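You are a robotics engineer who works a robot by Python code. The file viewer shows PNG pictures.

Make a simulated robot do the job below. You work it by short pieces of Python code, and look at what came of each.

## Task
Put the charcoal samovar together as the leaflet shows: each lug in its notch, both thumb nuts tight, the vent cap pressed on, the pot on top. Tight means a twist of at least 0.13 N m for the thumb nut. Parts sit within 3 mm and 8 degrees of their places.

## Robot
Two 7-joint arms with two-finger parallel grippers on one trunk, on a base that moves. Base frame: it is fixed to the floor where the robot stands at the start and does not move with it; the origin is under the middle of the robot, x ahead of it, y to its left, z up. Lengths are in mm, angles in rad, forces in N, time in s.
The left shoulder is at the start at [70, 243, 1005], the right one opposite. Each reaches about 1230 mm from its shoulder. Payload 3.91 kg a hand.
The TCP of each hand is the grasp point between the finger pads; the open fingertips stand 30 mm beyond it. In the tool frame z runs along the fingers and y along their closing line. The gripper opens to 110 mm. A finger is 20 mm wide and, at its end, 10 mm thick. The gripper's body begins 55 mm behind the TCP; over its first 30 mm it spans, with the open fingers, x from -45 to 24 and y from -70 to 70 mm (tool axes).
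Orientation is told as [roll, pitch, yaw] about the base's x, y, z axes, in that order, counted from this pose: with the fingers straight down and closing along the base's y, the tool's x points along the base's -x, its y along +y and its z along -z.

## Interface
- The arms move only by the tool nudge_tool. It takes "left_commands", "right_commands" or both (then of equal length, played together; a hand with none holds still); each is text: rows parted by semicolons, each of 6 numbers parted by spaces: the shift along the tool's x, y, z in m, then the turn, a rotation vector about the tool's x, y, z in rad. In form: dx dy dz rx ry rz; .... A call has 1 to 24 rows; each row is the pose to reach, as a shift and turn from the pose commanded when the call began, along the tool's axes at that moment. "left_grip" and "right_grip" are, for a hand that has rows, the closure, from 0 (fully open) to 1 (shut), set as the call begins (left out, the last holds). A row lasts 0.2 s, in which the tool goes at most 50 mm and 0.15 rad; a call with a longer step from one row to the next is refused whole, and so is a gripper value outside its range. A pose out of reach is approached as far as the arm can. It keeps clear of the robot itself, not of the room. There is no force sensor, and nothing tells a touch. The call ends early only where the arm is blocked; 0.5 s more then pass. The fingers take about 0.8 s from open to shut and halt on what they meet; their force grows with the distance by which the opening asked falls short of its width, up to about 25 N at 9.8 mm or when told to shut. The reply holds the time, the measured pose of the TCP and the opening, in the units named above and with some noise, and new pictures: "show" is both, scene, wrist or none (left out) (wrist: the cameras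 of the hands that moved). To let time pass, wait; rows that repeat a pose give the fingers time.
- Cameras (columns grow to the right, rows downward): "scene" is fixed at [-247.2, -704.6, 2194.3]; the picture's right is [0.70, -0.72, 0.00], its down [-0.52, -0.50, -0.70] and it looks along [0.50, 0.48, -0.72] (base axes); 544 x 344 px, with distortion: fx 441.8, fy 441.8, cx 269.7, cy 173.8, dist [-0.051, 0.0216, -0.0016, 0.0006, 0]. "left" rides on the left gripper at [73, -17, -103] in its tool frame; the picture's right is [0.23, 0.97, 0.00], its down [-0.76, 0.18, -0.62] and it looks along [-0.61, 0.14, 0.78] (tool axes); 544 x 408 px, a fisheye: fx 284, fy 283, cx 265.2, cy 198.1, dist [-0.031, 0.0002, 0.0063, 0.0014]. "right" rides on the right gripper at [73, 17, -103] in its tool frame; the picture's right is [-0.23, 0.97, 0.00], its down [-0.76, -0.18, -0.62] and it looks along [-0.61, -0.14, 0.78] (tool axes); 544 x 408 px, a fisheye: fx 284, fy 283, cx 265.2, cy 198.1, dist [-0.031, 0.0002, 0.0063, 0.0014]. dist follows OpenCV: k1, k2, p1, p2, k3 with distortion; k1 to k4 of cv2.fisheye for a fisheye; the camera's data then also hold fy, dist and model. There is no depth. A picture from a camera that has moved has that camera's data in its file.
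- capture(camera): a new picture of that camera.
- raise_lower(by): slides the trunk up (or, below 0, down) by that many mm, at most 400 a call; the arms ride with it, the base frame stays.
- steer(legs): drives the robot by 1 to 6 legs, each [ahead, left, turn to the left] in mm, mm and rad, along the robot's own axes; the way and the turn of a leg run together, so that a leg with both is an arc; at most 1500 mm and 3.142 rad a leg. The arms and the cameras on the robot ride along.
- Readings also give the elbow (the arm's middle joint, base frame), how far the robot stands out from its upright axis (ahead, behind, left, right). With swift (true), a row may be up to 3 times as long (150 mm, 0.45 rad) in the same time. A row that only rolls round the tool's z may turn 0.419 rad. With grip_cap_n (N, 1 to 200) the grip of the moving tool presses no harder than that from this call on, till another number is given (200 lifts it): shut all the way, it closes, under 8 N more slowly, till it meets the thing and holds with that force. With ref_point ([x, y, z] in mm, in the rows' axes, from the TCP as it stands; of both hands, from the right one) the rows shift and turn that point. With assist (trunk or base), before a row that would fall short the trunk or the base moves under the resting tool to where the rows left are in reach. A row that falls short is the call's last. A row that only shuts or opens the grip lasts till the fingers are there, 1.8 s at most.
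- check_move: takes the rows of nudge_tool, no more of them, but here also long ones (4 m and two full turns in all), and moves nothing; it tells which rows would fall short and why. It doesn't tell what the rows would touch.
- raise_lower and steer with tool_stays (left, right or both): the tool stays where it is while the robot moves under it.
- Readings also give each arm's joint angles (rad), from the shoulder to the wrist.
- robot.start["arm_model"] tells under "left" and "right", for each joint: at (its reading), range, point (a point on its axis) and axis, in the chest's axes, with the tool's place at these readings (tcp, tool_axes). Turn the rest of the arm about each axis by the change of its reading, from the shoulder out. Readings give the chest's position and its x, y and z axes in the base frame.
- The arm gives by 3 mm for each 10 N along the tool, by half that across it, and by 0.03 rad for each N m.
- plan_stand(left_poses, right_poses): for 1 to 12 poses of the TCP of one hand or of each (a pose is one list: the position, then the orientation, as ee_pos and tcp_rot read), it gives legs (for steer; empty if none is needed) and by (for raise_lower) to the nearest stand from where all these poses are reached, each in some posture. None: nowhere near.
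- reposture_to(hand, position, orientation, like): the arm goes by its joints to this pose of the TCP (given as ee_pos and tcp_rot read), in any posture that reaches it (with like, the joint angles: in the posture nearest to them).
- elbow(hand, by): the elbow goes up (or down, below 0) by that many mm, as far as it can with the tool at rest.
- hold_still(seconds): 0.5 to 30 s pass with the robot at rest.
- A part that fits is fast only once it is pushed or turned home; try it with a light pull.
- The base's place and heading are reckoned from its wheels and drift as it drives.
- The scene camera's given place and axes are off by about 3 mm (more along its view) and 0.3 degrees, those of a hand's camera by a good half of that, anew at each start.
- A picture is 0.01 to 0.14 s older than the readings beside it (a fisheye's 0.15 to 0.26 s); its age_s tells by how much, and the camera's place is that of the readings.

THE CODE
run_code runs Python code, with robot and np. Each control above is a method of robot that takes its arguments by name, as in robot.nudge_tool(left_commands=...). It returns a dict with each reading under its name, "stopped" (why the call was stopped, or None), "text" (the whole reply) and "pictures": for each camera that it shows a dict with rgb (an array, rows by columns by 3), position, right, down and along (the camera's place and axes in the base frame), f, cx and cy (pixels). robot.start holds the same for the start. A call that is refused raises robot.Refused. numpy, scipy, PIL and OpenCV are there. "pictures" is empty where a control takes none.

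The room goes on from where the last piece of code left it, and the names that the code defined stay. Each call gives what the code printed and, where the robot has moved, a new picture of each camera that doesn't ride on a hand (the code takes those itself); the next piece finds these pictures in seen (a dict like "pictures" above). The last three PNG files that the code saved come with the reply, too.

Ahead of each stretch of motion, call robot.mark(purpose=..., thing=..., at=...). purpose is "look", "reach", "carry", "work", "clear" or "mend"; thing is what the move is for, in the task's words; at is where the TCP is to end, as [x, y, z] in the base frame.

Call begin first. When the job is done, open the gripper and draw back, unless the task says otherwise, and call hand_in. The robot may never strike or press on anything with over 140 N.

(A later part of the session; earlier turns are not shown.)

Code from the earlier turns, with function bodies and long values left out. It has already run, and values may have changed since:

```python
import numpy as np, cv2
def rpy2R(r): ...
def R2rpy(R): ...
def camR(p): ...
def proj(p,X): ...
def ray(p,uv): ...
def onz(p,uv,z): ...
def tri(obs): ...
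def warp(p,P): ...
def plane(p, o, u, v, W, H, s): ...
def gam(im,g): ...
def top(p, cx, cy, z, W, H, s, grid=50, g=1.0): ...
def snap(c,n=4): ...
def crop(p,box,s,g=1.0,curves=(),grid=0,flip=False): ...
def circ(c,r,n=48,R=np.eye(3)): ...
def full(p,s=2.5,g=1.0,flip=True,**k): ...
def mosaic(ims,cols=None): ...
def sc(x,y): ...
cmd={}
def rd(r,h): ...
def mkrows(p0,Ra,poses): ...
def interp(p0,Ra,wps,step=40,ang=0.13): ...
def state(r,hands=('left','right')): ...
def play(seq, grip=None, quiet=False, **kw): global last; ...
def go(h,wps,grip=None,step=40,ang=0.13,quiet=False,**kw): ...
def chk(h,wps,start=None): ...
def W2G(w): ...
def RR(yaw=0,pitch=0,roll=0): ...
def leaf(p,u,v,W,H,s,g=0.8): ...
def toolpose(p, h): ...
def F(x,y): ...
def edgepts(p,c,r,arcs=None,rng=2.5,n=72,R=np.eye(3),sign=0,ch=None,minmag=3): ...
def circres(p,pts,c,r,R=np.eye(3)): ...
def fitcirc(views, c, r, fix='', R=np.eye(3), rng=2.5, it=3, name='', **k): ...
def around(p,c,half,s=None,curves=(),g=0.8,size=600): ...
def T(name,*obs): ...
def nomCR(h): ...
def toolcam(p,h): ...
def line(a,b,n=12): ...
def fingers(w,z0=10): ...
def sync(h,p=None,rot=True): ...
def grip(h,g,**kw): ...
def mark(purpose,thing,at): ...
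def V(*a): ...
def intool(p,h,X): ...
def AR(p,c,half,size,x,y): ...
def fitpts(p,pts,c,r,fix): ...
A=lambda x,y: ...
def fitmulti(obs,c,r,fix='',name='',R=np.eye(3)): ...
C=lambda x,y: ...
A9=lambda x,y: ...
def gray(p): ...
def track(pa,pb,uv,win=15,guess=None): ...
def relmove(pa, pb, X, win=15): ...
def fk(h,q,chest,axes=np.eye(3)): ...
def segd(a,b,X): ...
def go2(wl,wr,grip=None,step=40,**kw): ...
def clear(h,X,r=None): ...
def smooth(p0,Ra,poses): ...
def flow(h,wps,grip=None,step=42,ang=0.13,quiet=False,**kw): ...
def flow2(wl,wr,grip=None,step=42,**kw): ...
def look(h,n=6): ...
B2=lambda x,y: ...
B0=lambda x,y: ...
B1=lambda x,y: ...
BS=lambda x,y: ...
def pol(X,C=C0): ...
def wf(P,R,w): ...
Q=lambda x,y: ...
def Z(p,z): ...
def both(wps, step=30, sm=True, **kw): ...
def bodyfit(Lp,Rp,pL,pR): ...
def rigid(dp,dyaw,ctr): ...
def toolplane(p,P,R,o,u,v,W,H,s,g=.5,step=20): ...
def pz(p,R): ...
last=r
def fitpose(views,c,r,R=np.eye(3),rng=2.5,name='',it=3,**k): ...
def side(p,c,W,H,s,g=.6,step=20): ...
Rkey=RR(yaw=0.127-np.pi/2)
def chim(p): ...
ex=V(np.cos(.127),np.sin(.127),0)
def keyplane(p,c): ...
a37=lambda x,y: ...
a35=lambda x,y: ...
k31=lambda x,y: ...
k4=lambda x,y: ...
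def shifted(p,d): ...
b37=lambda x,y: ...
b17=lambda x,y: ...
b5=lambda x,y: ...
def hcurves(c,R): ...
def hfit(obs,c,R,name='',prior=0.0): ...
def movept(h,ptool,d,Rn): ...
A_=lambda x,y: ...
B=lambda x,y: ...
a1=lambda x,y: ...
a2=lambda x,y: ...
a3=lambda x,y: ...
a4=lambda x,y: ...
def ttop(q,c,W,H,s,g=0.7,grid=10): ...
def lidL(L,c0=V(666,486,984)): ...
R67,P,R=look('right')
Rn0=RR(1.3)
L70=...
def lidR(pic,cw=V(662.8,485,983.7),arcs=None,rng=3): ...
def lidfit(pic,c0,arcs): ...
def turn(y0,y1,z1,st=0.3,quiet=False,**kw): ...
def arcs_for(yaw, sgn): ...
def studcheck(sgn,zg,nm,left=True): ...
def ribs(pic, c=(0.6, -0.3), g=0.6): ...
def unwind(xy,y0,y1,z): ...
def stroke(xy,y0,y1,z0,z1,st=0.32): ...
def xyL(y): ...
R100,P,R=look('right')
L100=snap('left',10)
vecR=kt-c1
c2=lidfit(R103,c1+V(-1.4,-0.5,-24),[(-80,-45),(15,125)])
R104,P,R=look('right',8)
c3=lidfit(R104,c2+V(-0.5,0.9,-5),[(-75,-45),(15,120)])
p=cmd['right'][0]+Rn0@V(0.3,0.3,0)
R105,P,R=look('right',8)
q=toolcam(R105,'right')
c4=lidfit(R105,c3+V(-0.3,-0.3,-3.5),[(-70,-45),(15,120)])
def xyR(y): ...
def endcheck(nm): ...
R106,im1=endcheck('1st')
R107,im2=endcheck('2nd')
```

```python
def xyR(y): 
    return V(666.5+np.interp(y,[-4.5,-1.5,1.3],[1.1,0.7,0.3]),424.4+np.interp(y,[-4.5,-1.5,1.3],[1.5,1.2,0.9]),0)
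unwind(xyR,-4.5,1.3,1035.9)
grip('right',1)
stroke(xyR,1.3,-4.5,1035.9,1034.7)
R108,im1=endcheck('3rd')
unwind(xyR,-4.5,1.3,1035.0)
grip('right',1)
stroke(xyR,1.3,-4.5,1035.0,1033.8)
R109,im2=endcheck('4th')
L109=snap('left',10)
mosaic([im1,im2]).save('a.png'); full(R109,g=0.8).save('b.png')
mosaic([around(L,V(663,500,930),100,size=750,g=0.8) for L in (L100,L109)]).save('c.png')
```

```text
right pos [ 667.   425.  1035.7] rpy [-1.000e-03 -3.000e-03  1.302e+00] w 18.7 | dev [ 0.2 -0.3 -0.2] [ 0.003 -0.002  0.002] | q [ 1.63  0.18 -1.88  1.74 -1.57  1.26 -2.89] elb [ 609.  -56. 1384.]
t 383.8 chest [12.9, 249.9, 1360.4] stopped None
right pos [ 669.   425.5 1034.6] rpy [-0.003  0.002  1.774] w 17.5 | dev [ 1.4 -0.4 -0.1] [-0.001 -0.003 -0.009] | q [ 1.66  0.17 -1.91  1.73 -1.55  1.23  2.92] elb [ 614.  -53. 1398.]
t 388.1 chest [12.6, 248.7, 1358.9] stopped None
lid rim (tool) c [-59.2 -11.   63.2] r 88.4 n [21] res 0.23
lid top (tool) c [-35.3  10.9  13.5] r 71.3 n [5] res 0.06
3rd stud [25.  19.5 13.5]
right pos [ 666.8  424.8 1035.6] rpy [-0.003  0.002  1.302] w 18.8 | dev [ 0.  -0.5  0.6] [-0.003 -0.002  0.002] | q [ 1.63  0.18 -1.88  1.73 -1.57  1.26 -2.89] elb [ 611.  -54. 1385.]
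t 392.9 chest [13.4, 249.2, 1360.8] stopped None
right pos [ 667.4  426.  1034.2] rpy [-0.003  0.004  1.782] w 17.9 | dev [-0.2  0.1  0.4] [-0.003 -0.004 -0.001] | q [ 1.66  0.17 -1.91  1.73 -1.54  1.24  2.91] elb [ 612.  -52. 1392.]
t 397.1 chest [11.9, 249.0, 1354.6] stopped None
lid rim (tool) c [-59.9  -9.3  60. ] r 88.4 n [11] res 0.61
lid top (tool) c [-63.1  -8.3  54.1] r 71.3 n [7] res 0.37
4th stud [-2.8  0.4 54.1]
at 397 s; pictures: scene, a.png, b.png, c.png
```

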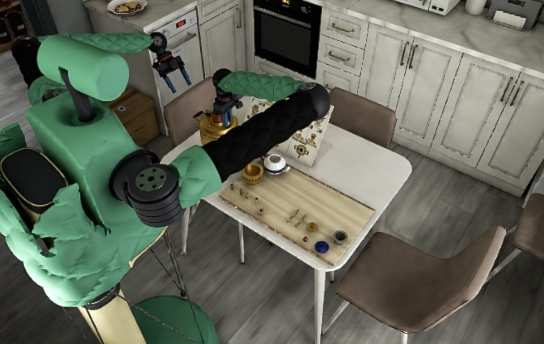

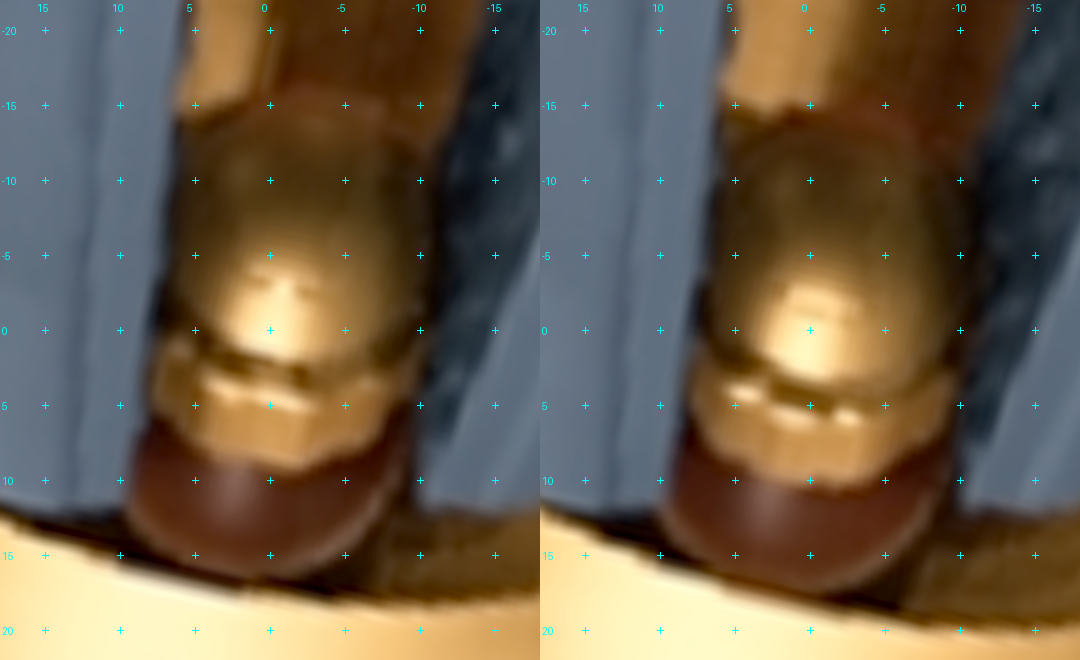

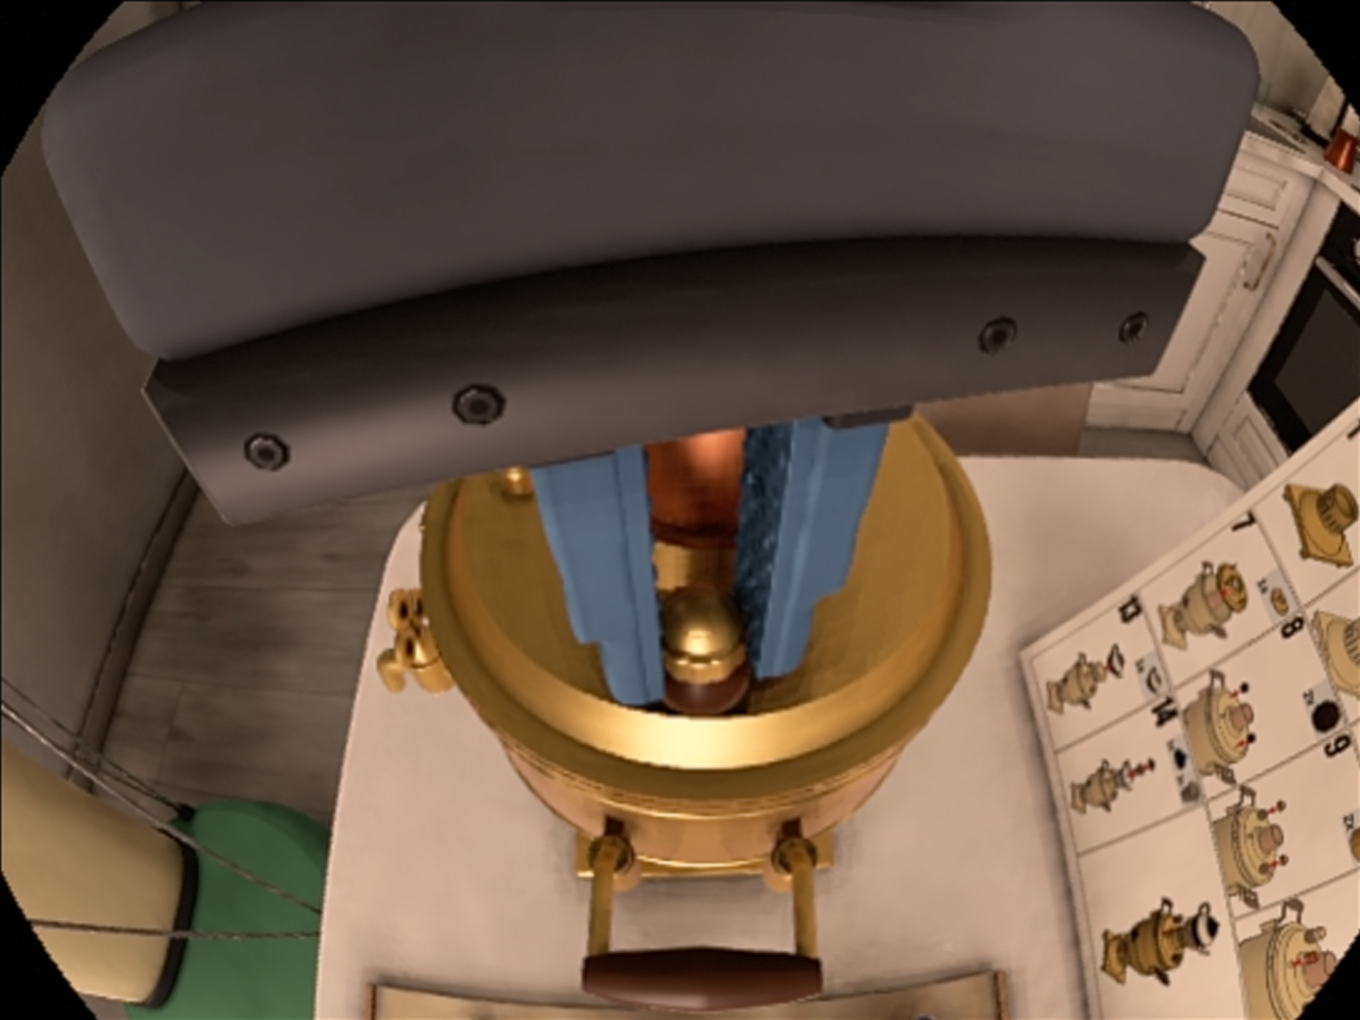

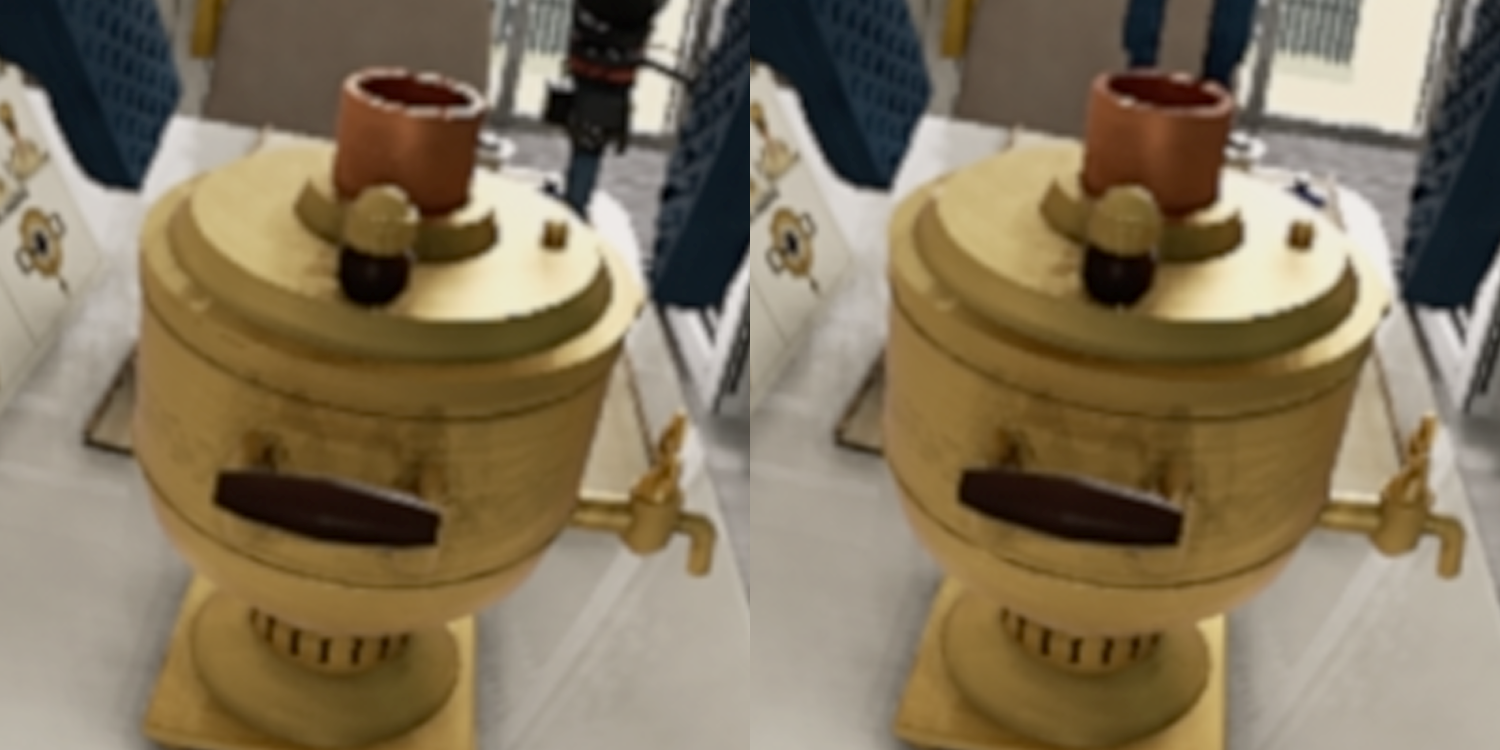

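```python
unwind(xyR,-4.5,1.3,1034.2)
grip('right',1)
stroke(xyR,1.3,1.0,1034.2,1034.1,st=0.16)
R110=snap('right',8)
stroke(xyR,1.0,-0.6,1034.1,1033.8,st=0.2)
r=robot.hold_still(seconds=0.5)
R111=snap('right',10)
stroke(xyR,-0.6,-1.38,1033.8,1033.7,st=0.16)
r=robot.hold_still(seconds=0.5)
R112=snap('right',10); L112=snap('left',10)
mosaic([ribs(x,c=(-0.3,-0.3)) for x in (R110,R111,R112)],1).save('b.png')
mosaic([ttop(toolcam(x,'right'),V(0,0,28),30,36,20,grid=5,g=0.6) for x in (R110,R111,R112)]).save('c.png')
mosaic([around(L,V(663,500,930),100,size=750,g=0.8) for L in (L100,L112)]).save('a.png')
```

```text
right pos [ 668.5  426.1 1034.3] rpy [1.000e-03 0.000e+00 1.297e+00] w 18.7 | dev [1.7 0.8 0.1] [ 0.     0.001 -0.003] | q [ 1.63  0.18 -1.87  1.74 -1.57  1.27 -2.88] elb [ 611.  -59. 1374.]
t 402.0 chest [10.7, 249.3, 1352.3] stopped None
right pos [ 668.   426.  1034.3] rpy [ 0.    -0.002  1.002] w 18.7 | dev [1.2 0.7 0.2] [ 0.002 -0.001  0.002] | q [ 1.63  0.18 -1.87  1.74 -1.57  1.28 -2.59] elb [ 609.  -62. 1375.]
t 402.8 chest [10.7, 249.6, 1352.3] stopped None
right pos [ 668.   426.6 1034.4] rpy [-0.003  0.    -0.6  ] w 17.8 | dev [0.9 1.1 0.6] [-0.002  0.002  0.   ] | q [ 1.64  0.18 -1.87  1.74 -1.56  1.27 -0.99] elb [ 607.  -56. 1375.]
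t 404.8 chest [11.4, 248.6, 1349.9] stopped None
right pos [ 668.   426.6 1034.4] rpy [ 1.000e-03 -1.000e-03 -1.377e+00] w 17.8 | dev [0.8 1.  0.7] [-0.001 -0.001  0.003] | q [ 1.63  0.18 -1.87  1.73 -1.57  1.27 -0.21] elb [ 610.  -53. 1376.]
t 406.9 chest [11.2, 249.1, 1353.5] stopped None
at 407 s; pictures: scene, b.png, c.png, a.png
```

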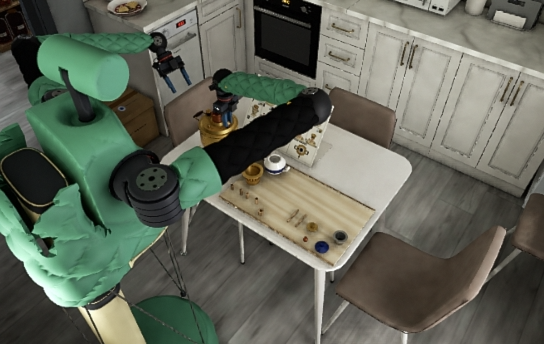

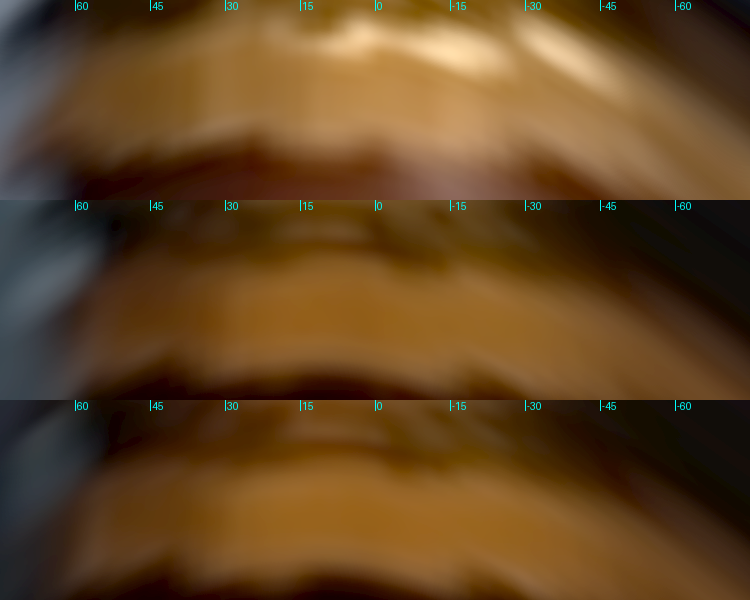

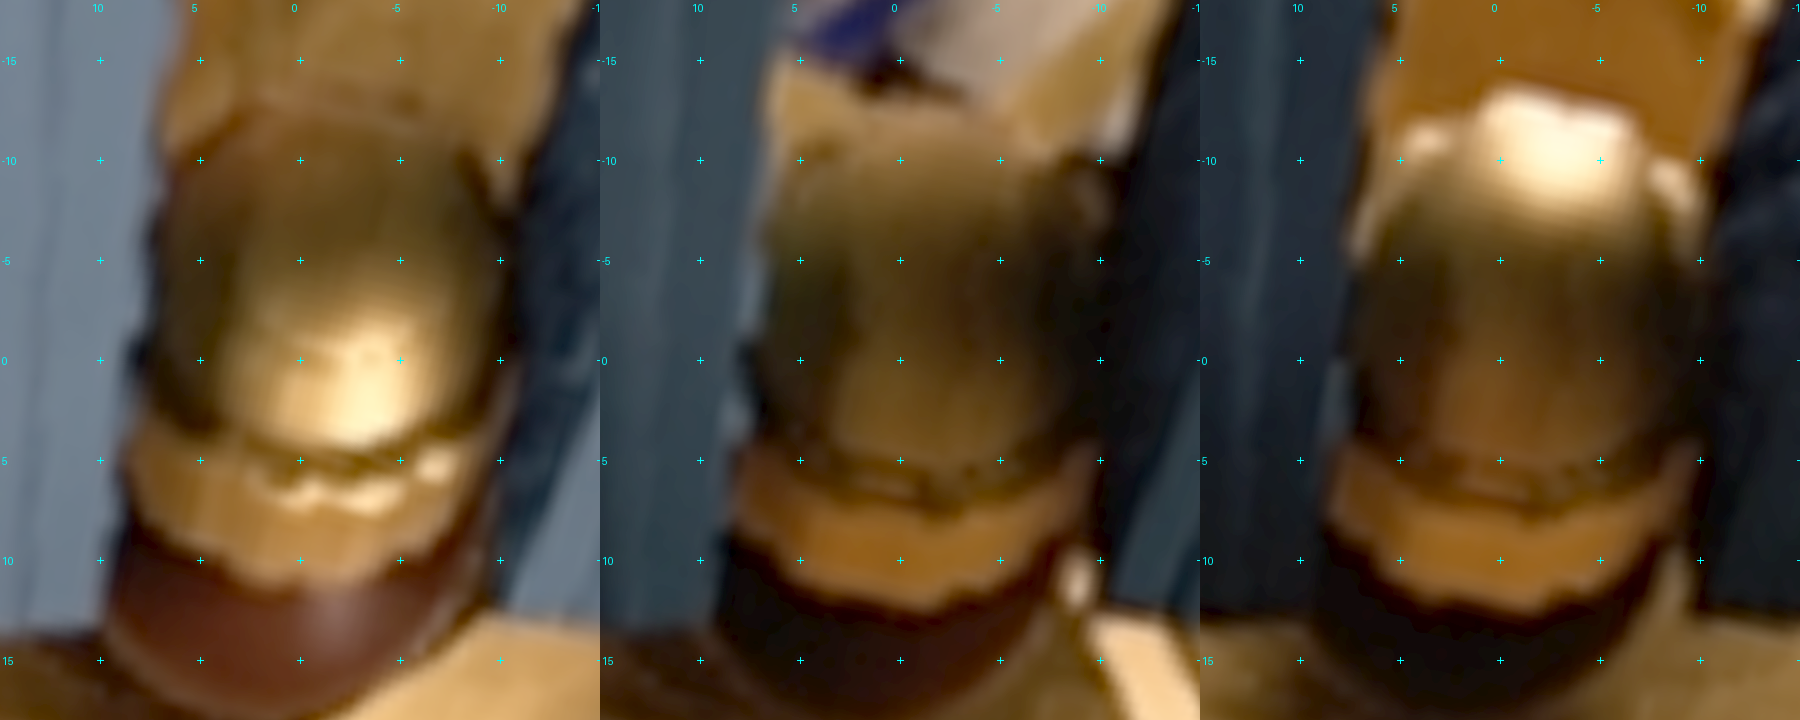

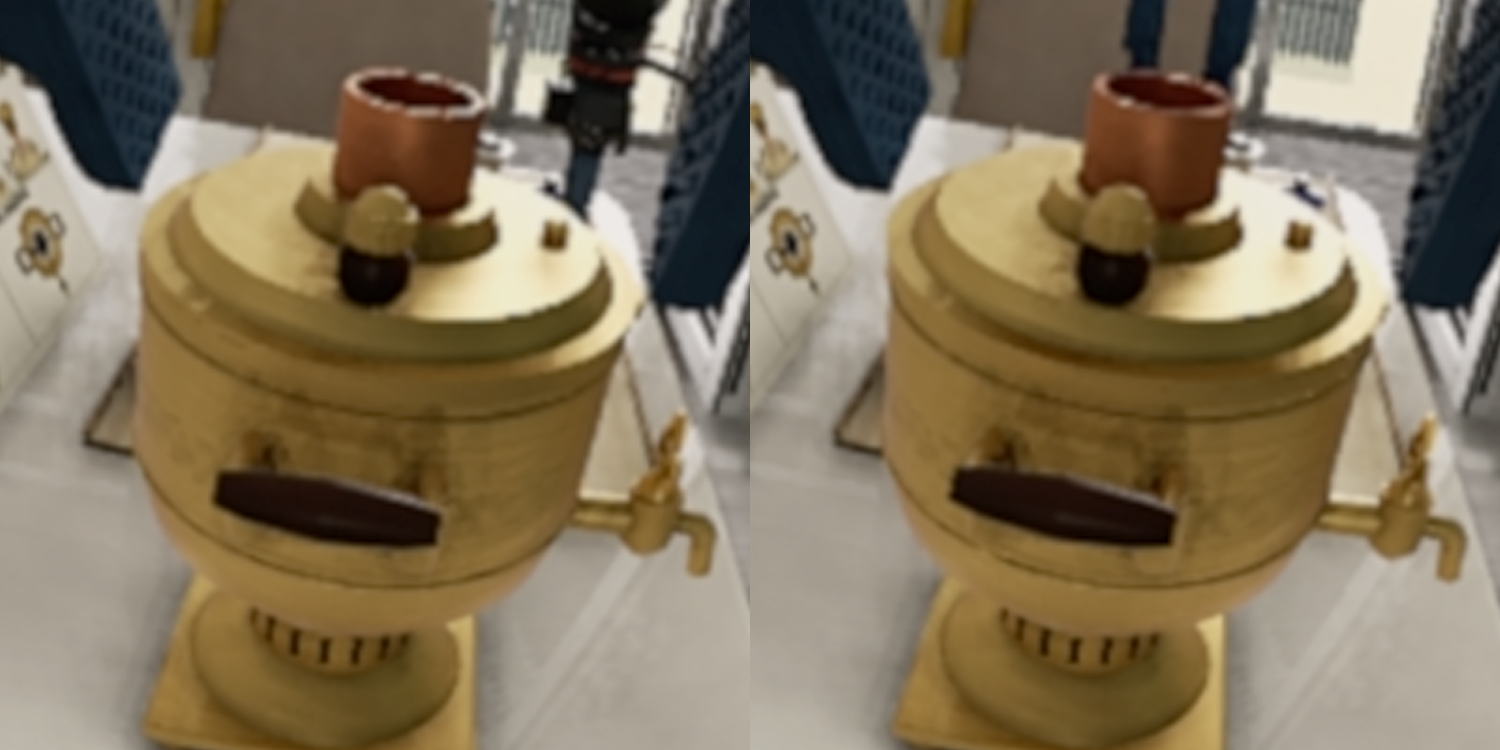

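```python
stroke(xyR,-1.38,-1.9,1033.7,1033.7,st=0.13)
r=robot.hold_still(seconds=0.5)
R113=snap('right',10); L113=snap('left',10)
mosaic([ribs(x,c=(0.3,-0.3)) for x in (R111,R112,R113)],1).save('b.png')
mosaic([ttop(toolcam(x,'right'),V(0,0,28),30,36,20,grid=5,g=0.6) for x in (R111,R112,R113)]).save('c.png')
mosaic([around(L,V(663,500,930),100,size=750,g=0.8) for L in (L112,L113)]).save('a.png')
```

```text
right pos [ 667.9  425.7 1033.3] rpy [-0.002 -0.003 -1.891] w 17.9 | dev [ 0.6  0.1 -0.4] [-0.002  0.003  0.009] | q [ 1.63  0.18 -1.87  1.73 -1.57  1.27  0.3 ] elb [ 612.  -56. 1373.]
t 408.5 chest [11.2, 249.1, 1353.5] stopped None
at 409 s; pictures: scene, b.png, c.png, a.png
```

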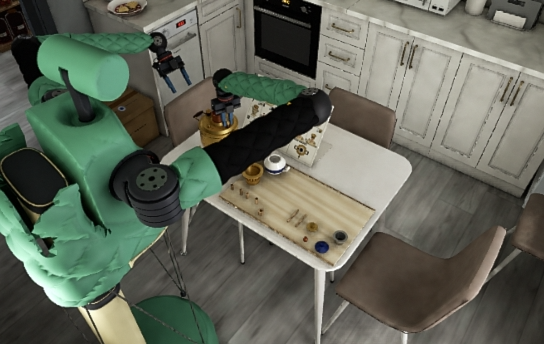

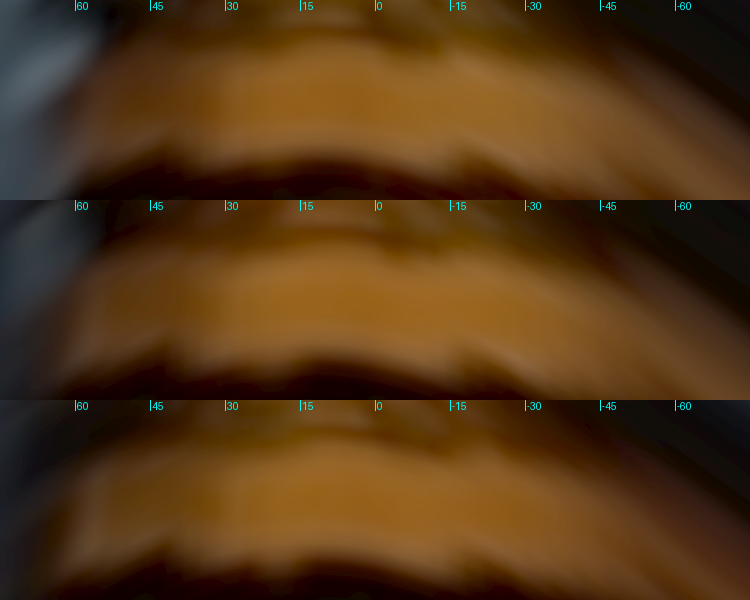

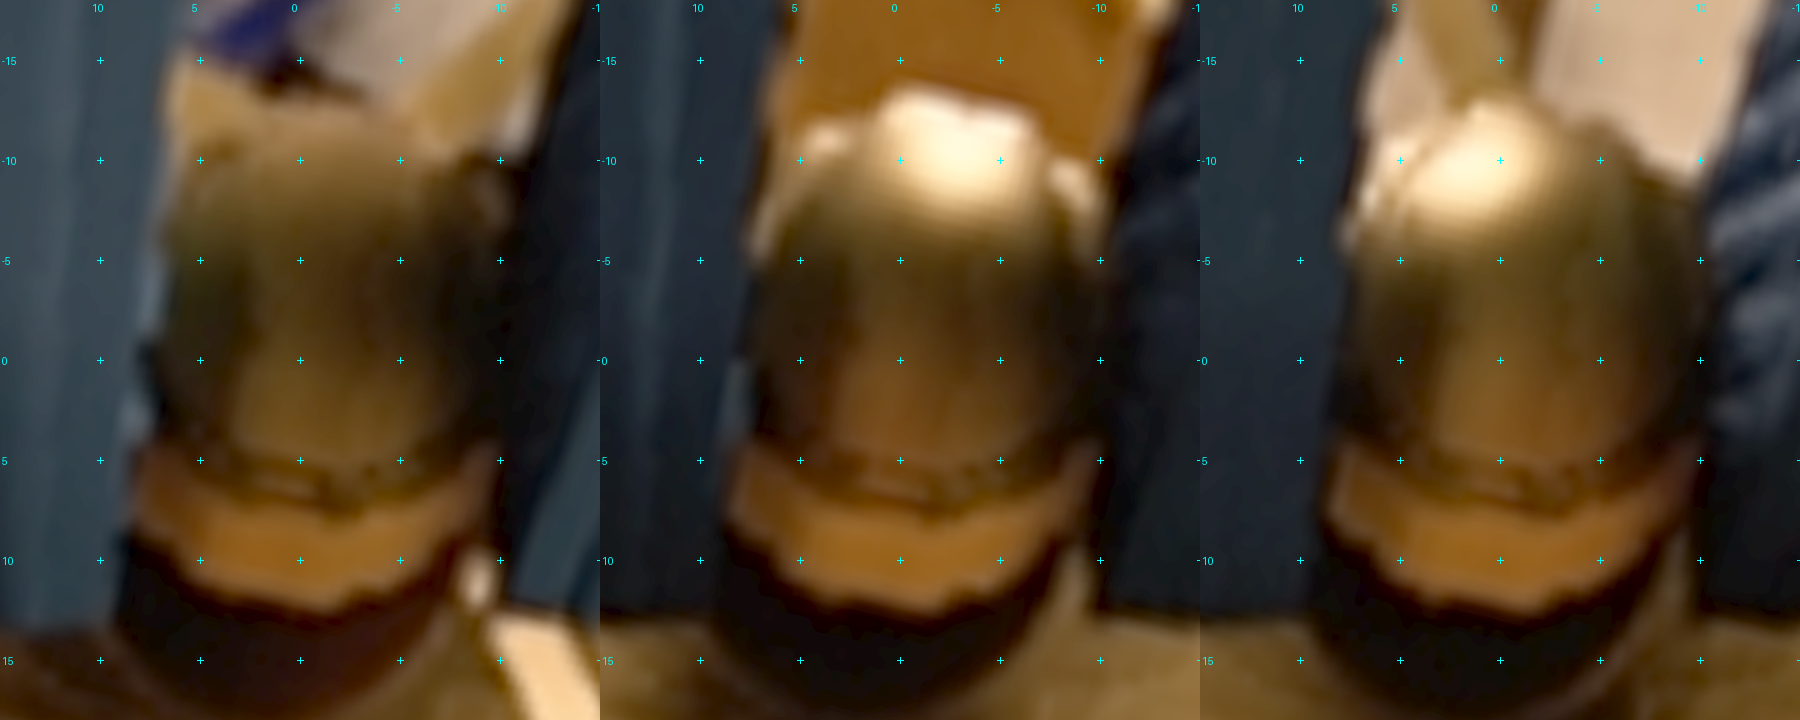

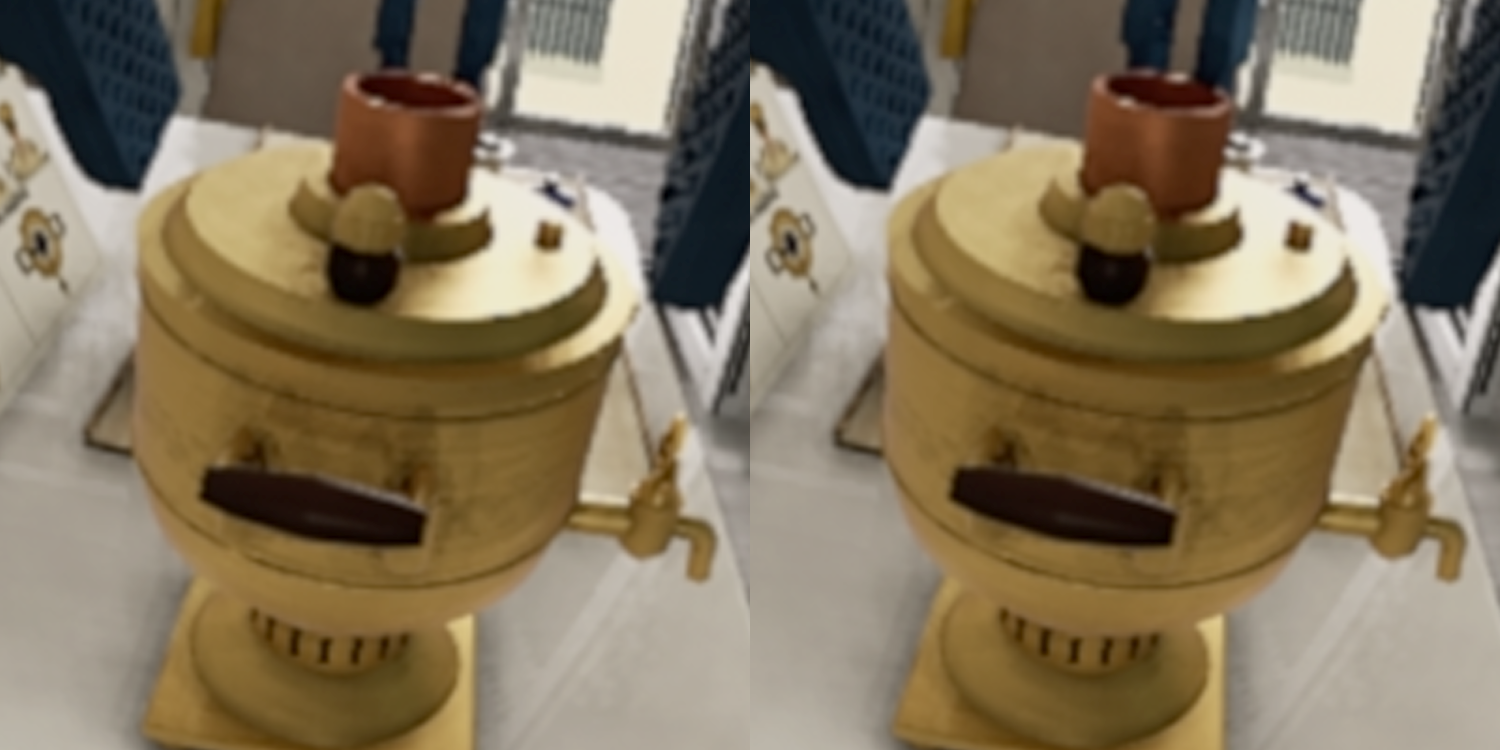

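```python
y=-1.9; ws=[]; pics=[R113]
for i in range(4):
    stroke(xyR,y,y-0.36,1033.7,1033.7,st=0.12); y-=0.36
    ws.append(last['right_gripper_width']); pics.append(snap('right',6))
    if ws[-1]>18.5: break
r=robot.hold_still(seconds=0.5)
R114=snap('right',10); L114=snap('left',10)
mosaic([ribs(x,c=(0.3,-0.3)) for x in pics+[R114]],1).save('b.png')
mosaic([around(L,V(663,500,930),100,size=750,g=0.8) for L in (L112,L114)]).save('a.png'); print(y)
```

```text
right pos [ 667.6  425.7 1032.9] rpy [-1.000e-03 -2.000e-03 -2.258e+00] w 18.2 | dev [ 0.3  0.  -0.8] [-0.001  0.002  0.002] | q [ 1.64  0.17 -1.88  1.73 -1.55  1.26  0.67] elb [ 610.  -53. 1382.]
t 410.0 chest [11.6, 250.6, 1351.5] stopped None
right pos [ 668.3  426.8 1033.1] rpy [ 1.000e-03  2.000e-03 -2.619e+00] w 19.1 | dev [ 1.   1.1 -0.6] [ 0.    -0.002  0.001] | q [ 1.64  0.18 -1.88  1.73 -1.56  1.26  1.03] elb [ 610.  -53. 1379.]
t 411.0 chest [12.1, 250.6, 1351.3] stopped None
-2.6199999999999997
at 412 s; pictures: scene, b.png, a.png
```

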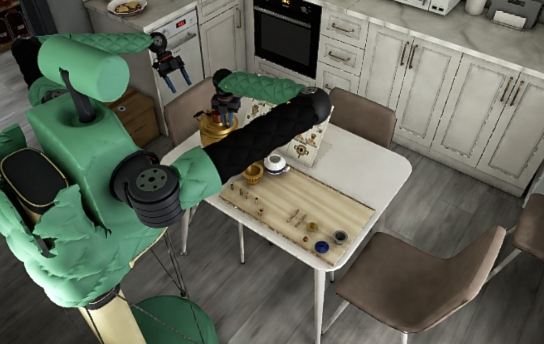

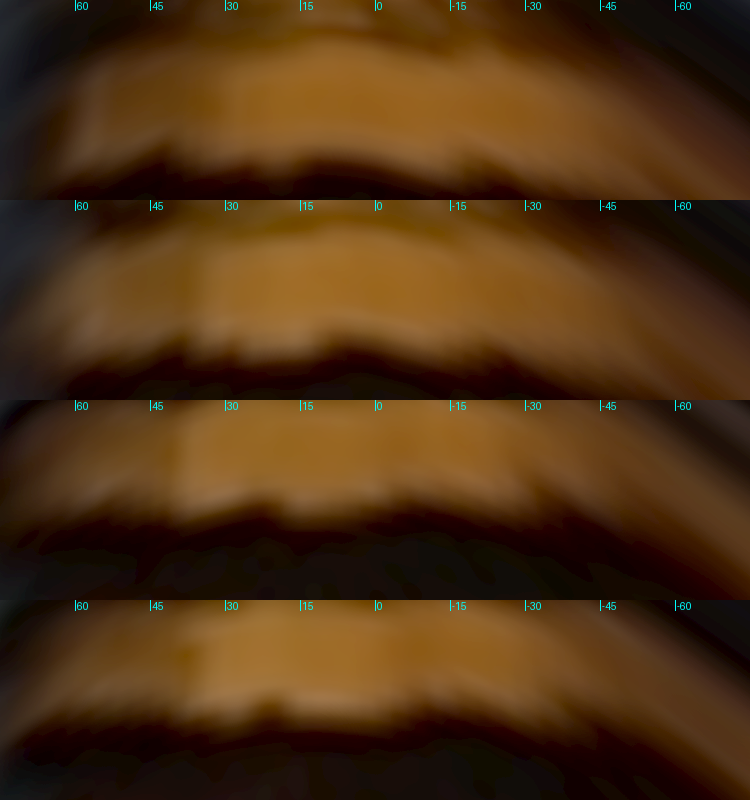

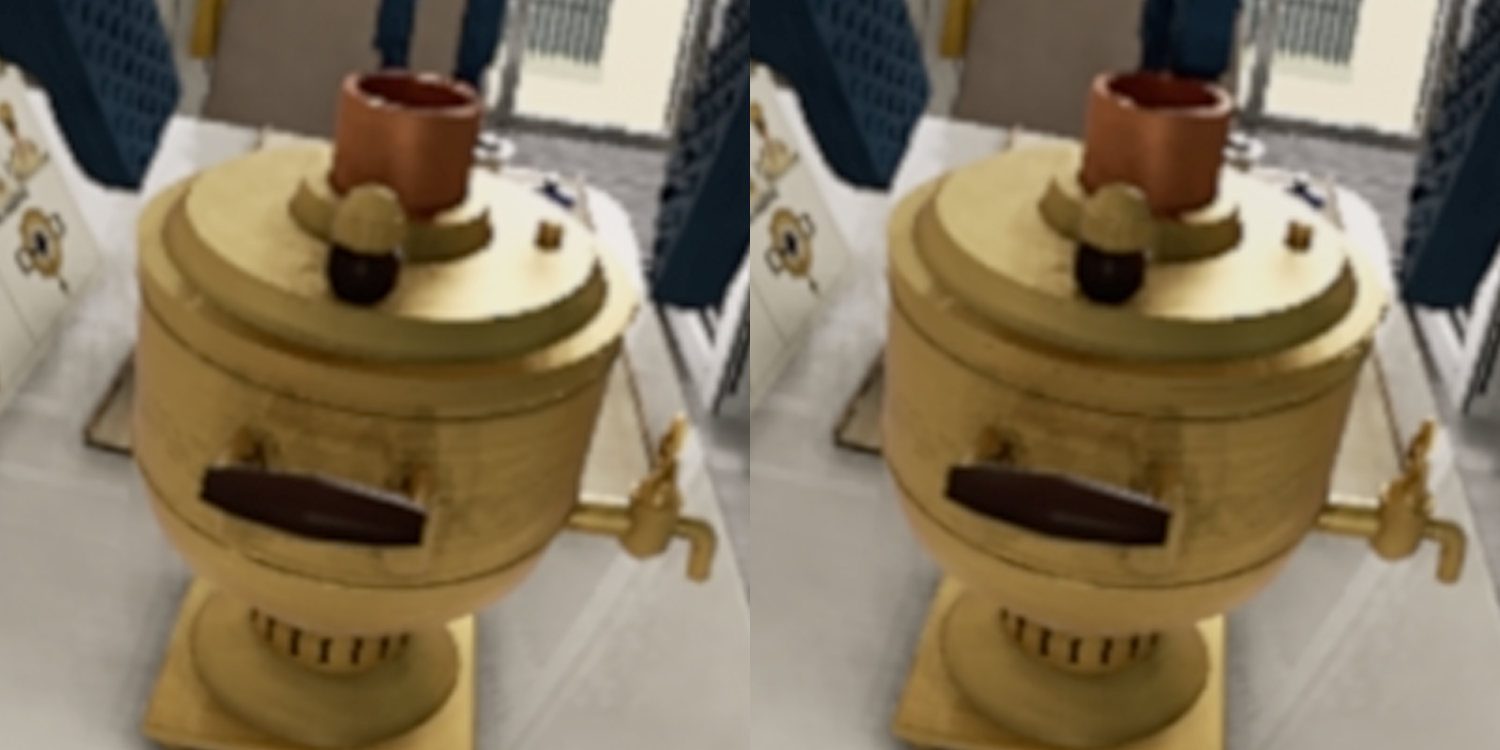

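```python
p=cmd['right'][0].copy()
mark('clear','thumb nut',Z(p,1062))
play({'right':[(Z(p,1034),RR(-2.62))]*2},{'right':W2G(28)},quiet=True)
mark('mend','body',[611,356,986])
flow('right',[(Z(p,1060),RR(-2.55),26),(V(640,385,1062),RR(-2.0),20,0.15),(V(612,357,1025),RR(-1.5),20,0.15),(V(610,356,988),Rkey,18)])
robot.hold_still(seconds=0.5)
R115,P,R=look('right',8); L115=snap('left',10); q=toolcam(R115,'right')
full(R115,g=0.8).save('a.png')
ttop(q,V(10,45,988-961-1),120,90,9,grid=10,g=0.7).save('b.png')
```

```text
right pos [611.4 356.9 987. ] rpy [-0.003 -0.003 -1.448] w 27.9 | dev [ 1.4  0.9 -1. ] [-0.003  0.003 -0.004] | q [ 1.61  0.29 -1.94  1.93 -1.67  1.22 -0.04] elb [ 602. -117. 1358.]
t 415.4 chest [11.7, 249.7, 1347.6] stopped None
at 416 s; pictures: scene, a.png, b.png
```

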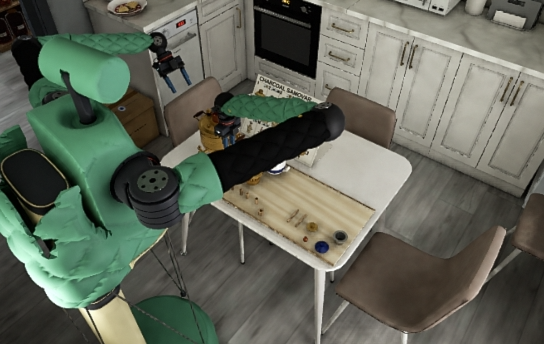

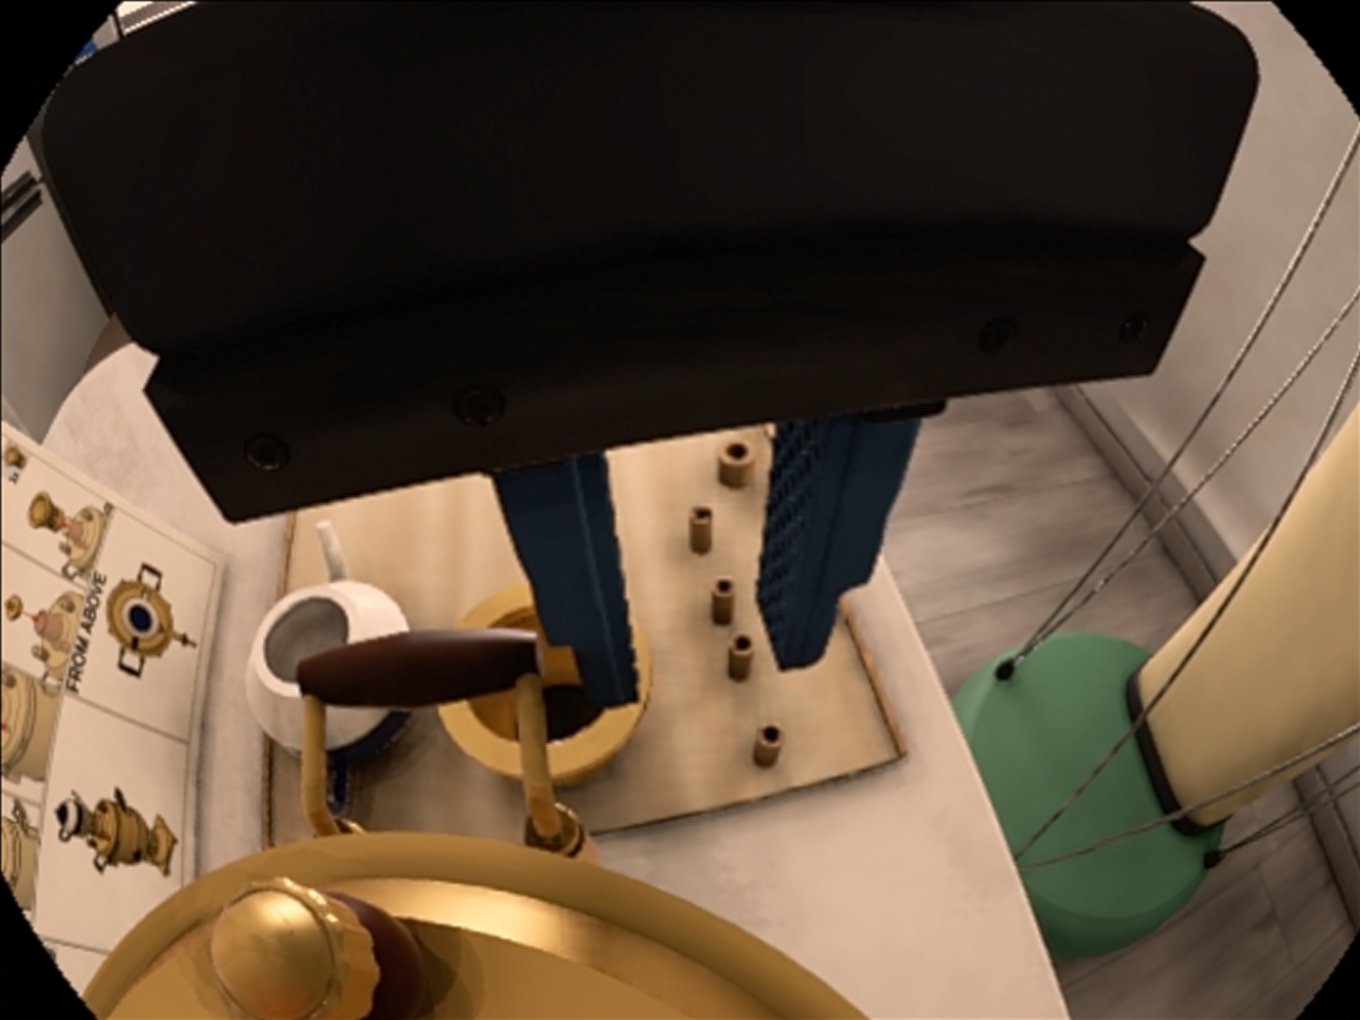

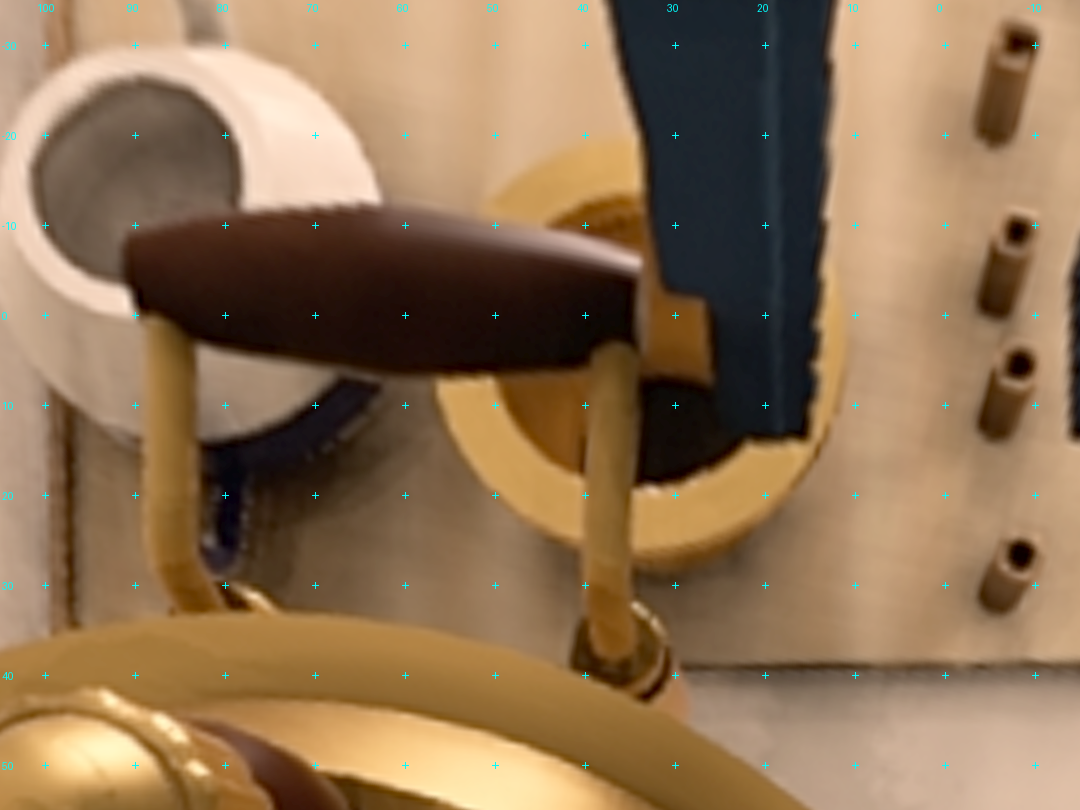

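```python
p0=cmd['right'][0].copy()
go('right',[(p0+ex*8,Rkey,4),(p0+ex*16.5,Rkey,2.2)])
robot.hold_still(seconds=0.5)
R116,P,R=look('right',8); L116=snap('left',10); q=toolcam(R116,'right')
mosaic([around(L,V(663,500,930),100,size=750,g=0.8) for L in (L70,L116)]).save('a.png')
ttop(q,V(10,45,988-961-1),120,90,9,grid=10,g=0.7).save('b.png')
```

```text
right pos [627.2 358.8 987.9] rpy [-0.003 -0.003 -1.45 ] w 27.9 | dev [ 0.8  0.7 -0.1] [-0.003  0.003 -0.006] | q [ 1.61  0.29 -1.94  1.89 -1.66  1.22 -0.07] elb [ 602. -115. 1356.]
t 418.3 chest [11.8, 248.6, 1347.6] stopped None
at 419 s; pictures: scene, a.png, b.png
```

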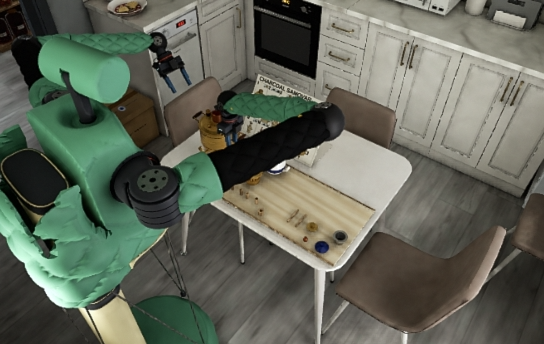

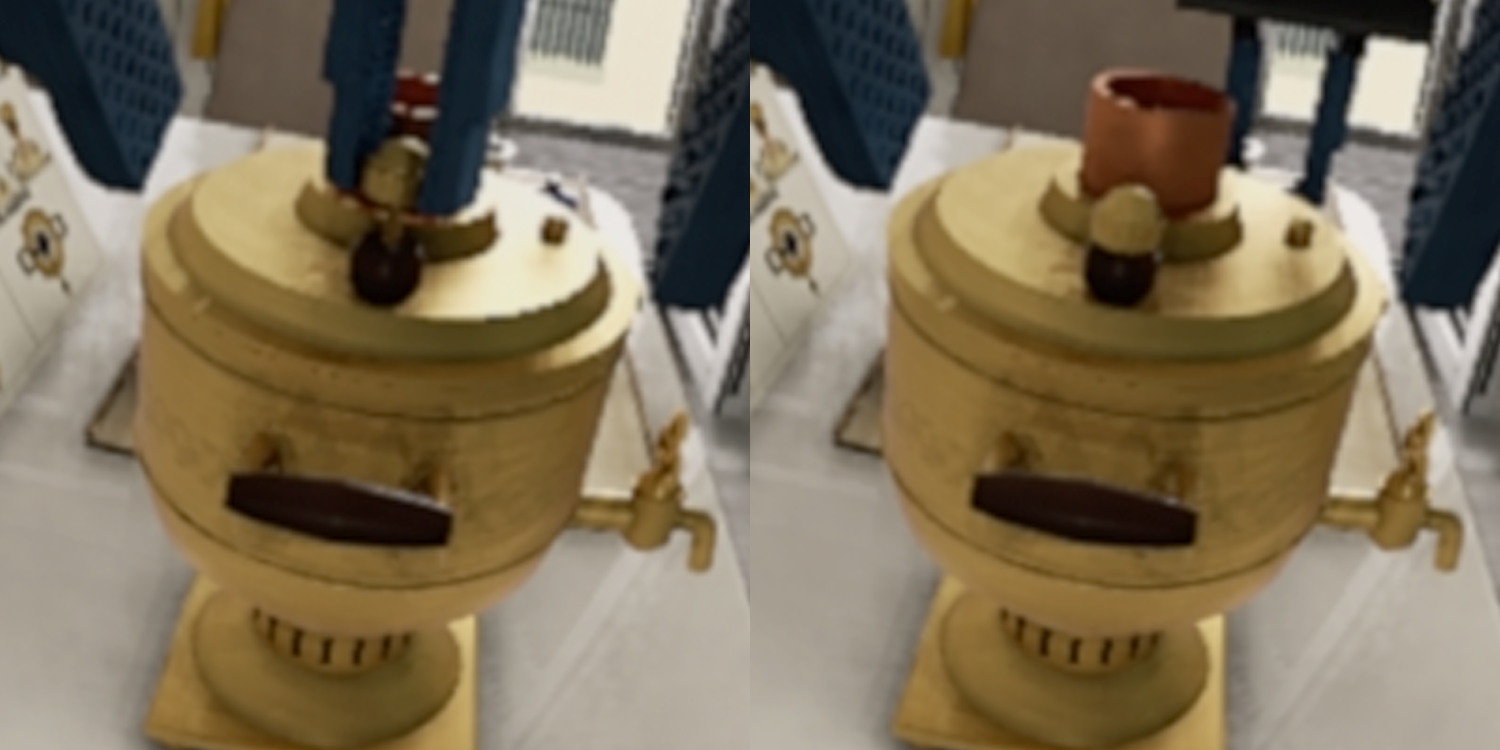

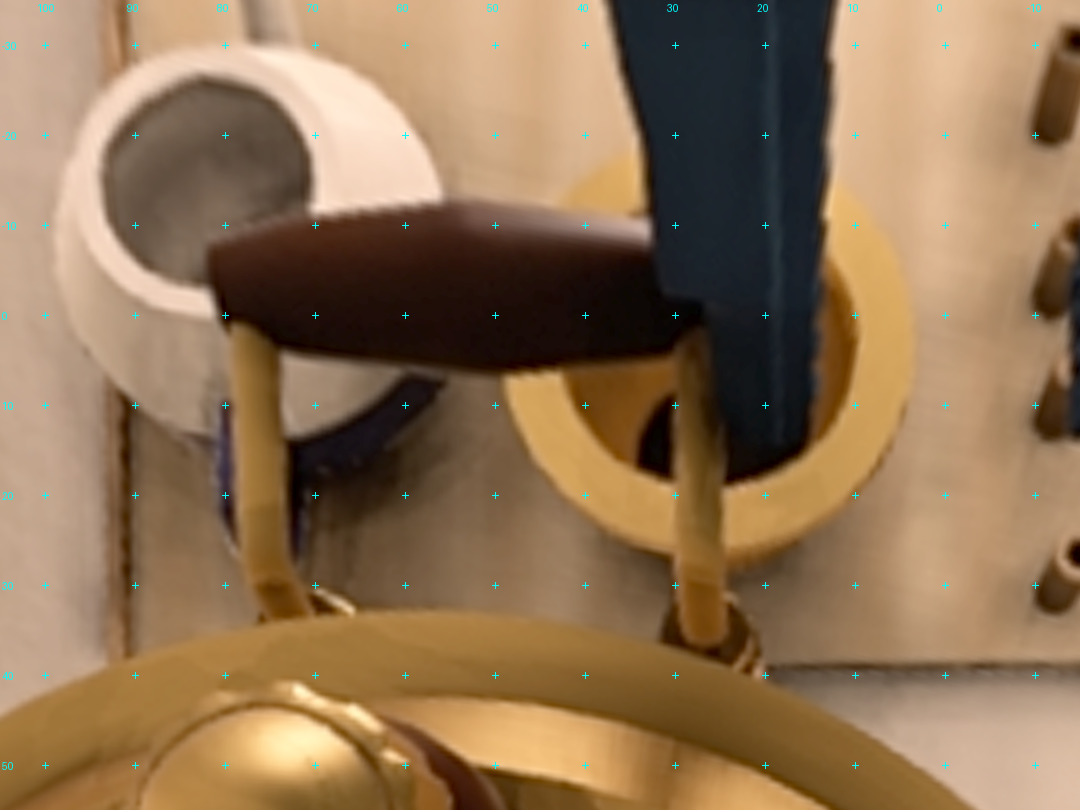

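```python
p0=cmd['right'][0].copy()
go('right',[(p0+ex*2.8,Rkey,1.5)],quiet=True)
L117=snap('left',10)
mosaic([around(L,V(663,500,930),100,size=750,g=0.8) for L in (L70,L117)]).save('a.png')
c=V(589,-97,763)
mosaic([top(R100,589,-97,755.5,40,40,15,grid=5,g=0.8),top(R100,589,-97,770,40,40,15,grid=5,g=0.8),side(R67,c,40,40,15,g=0.8,step=5)]).save('b.png')
```

```text
at 420 s; pictures: scene, a.png, b.png
```

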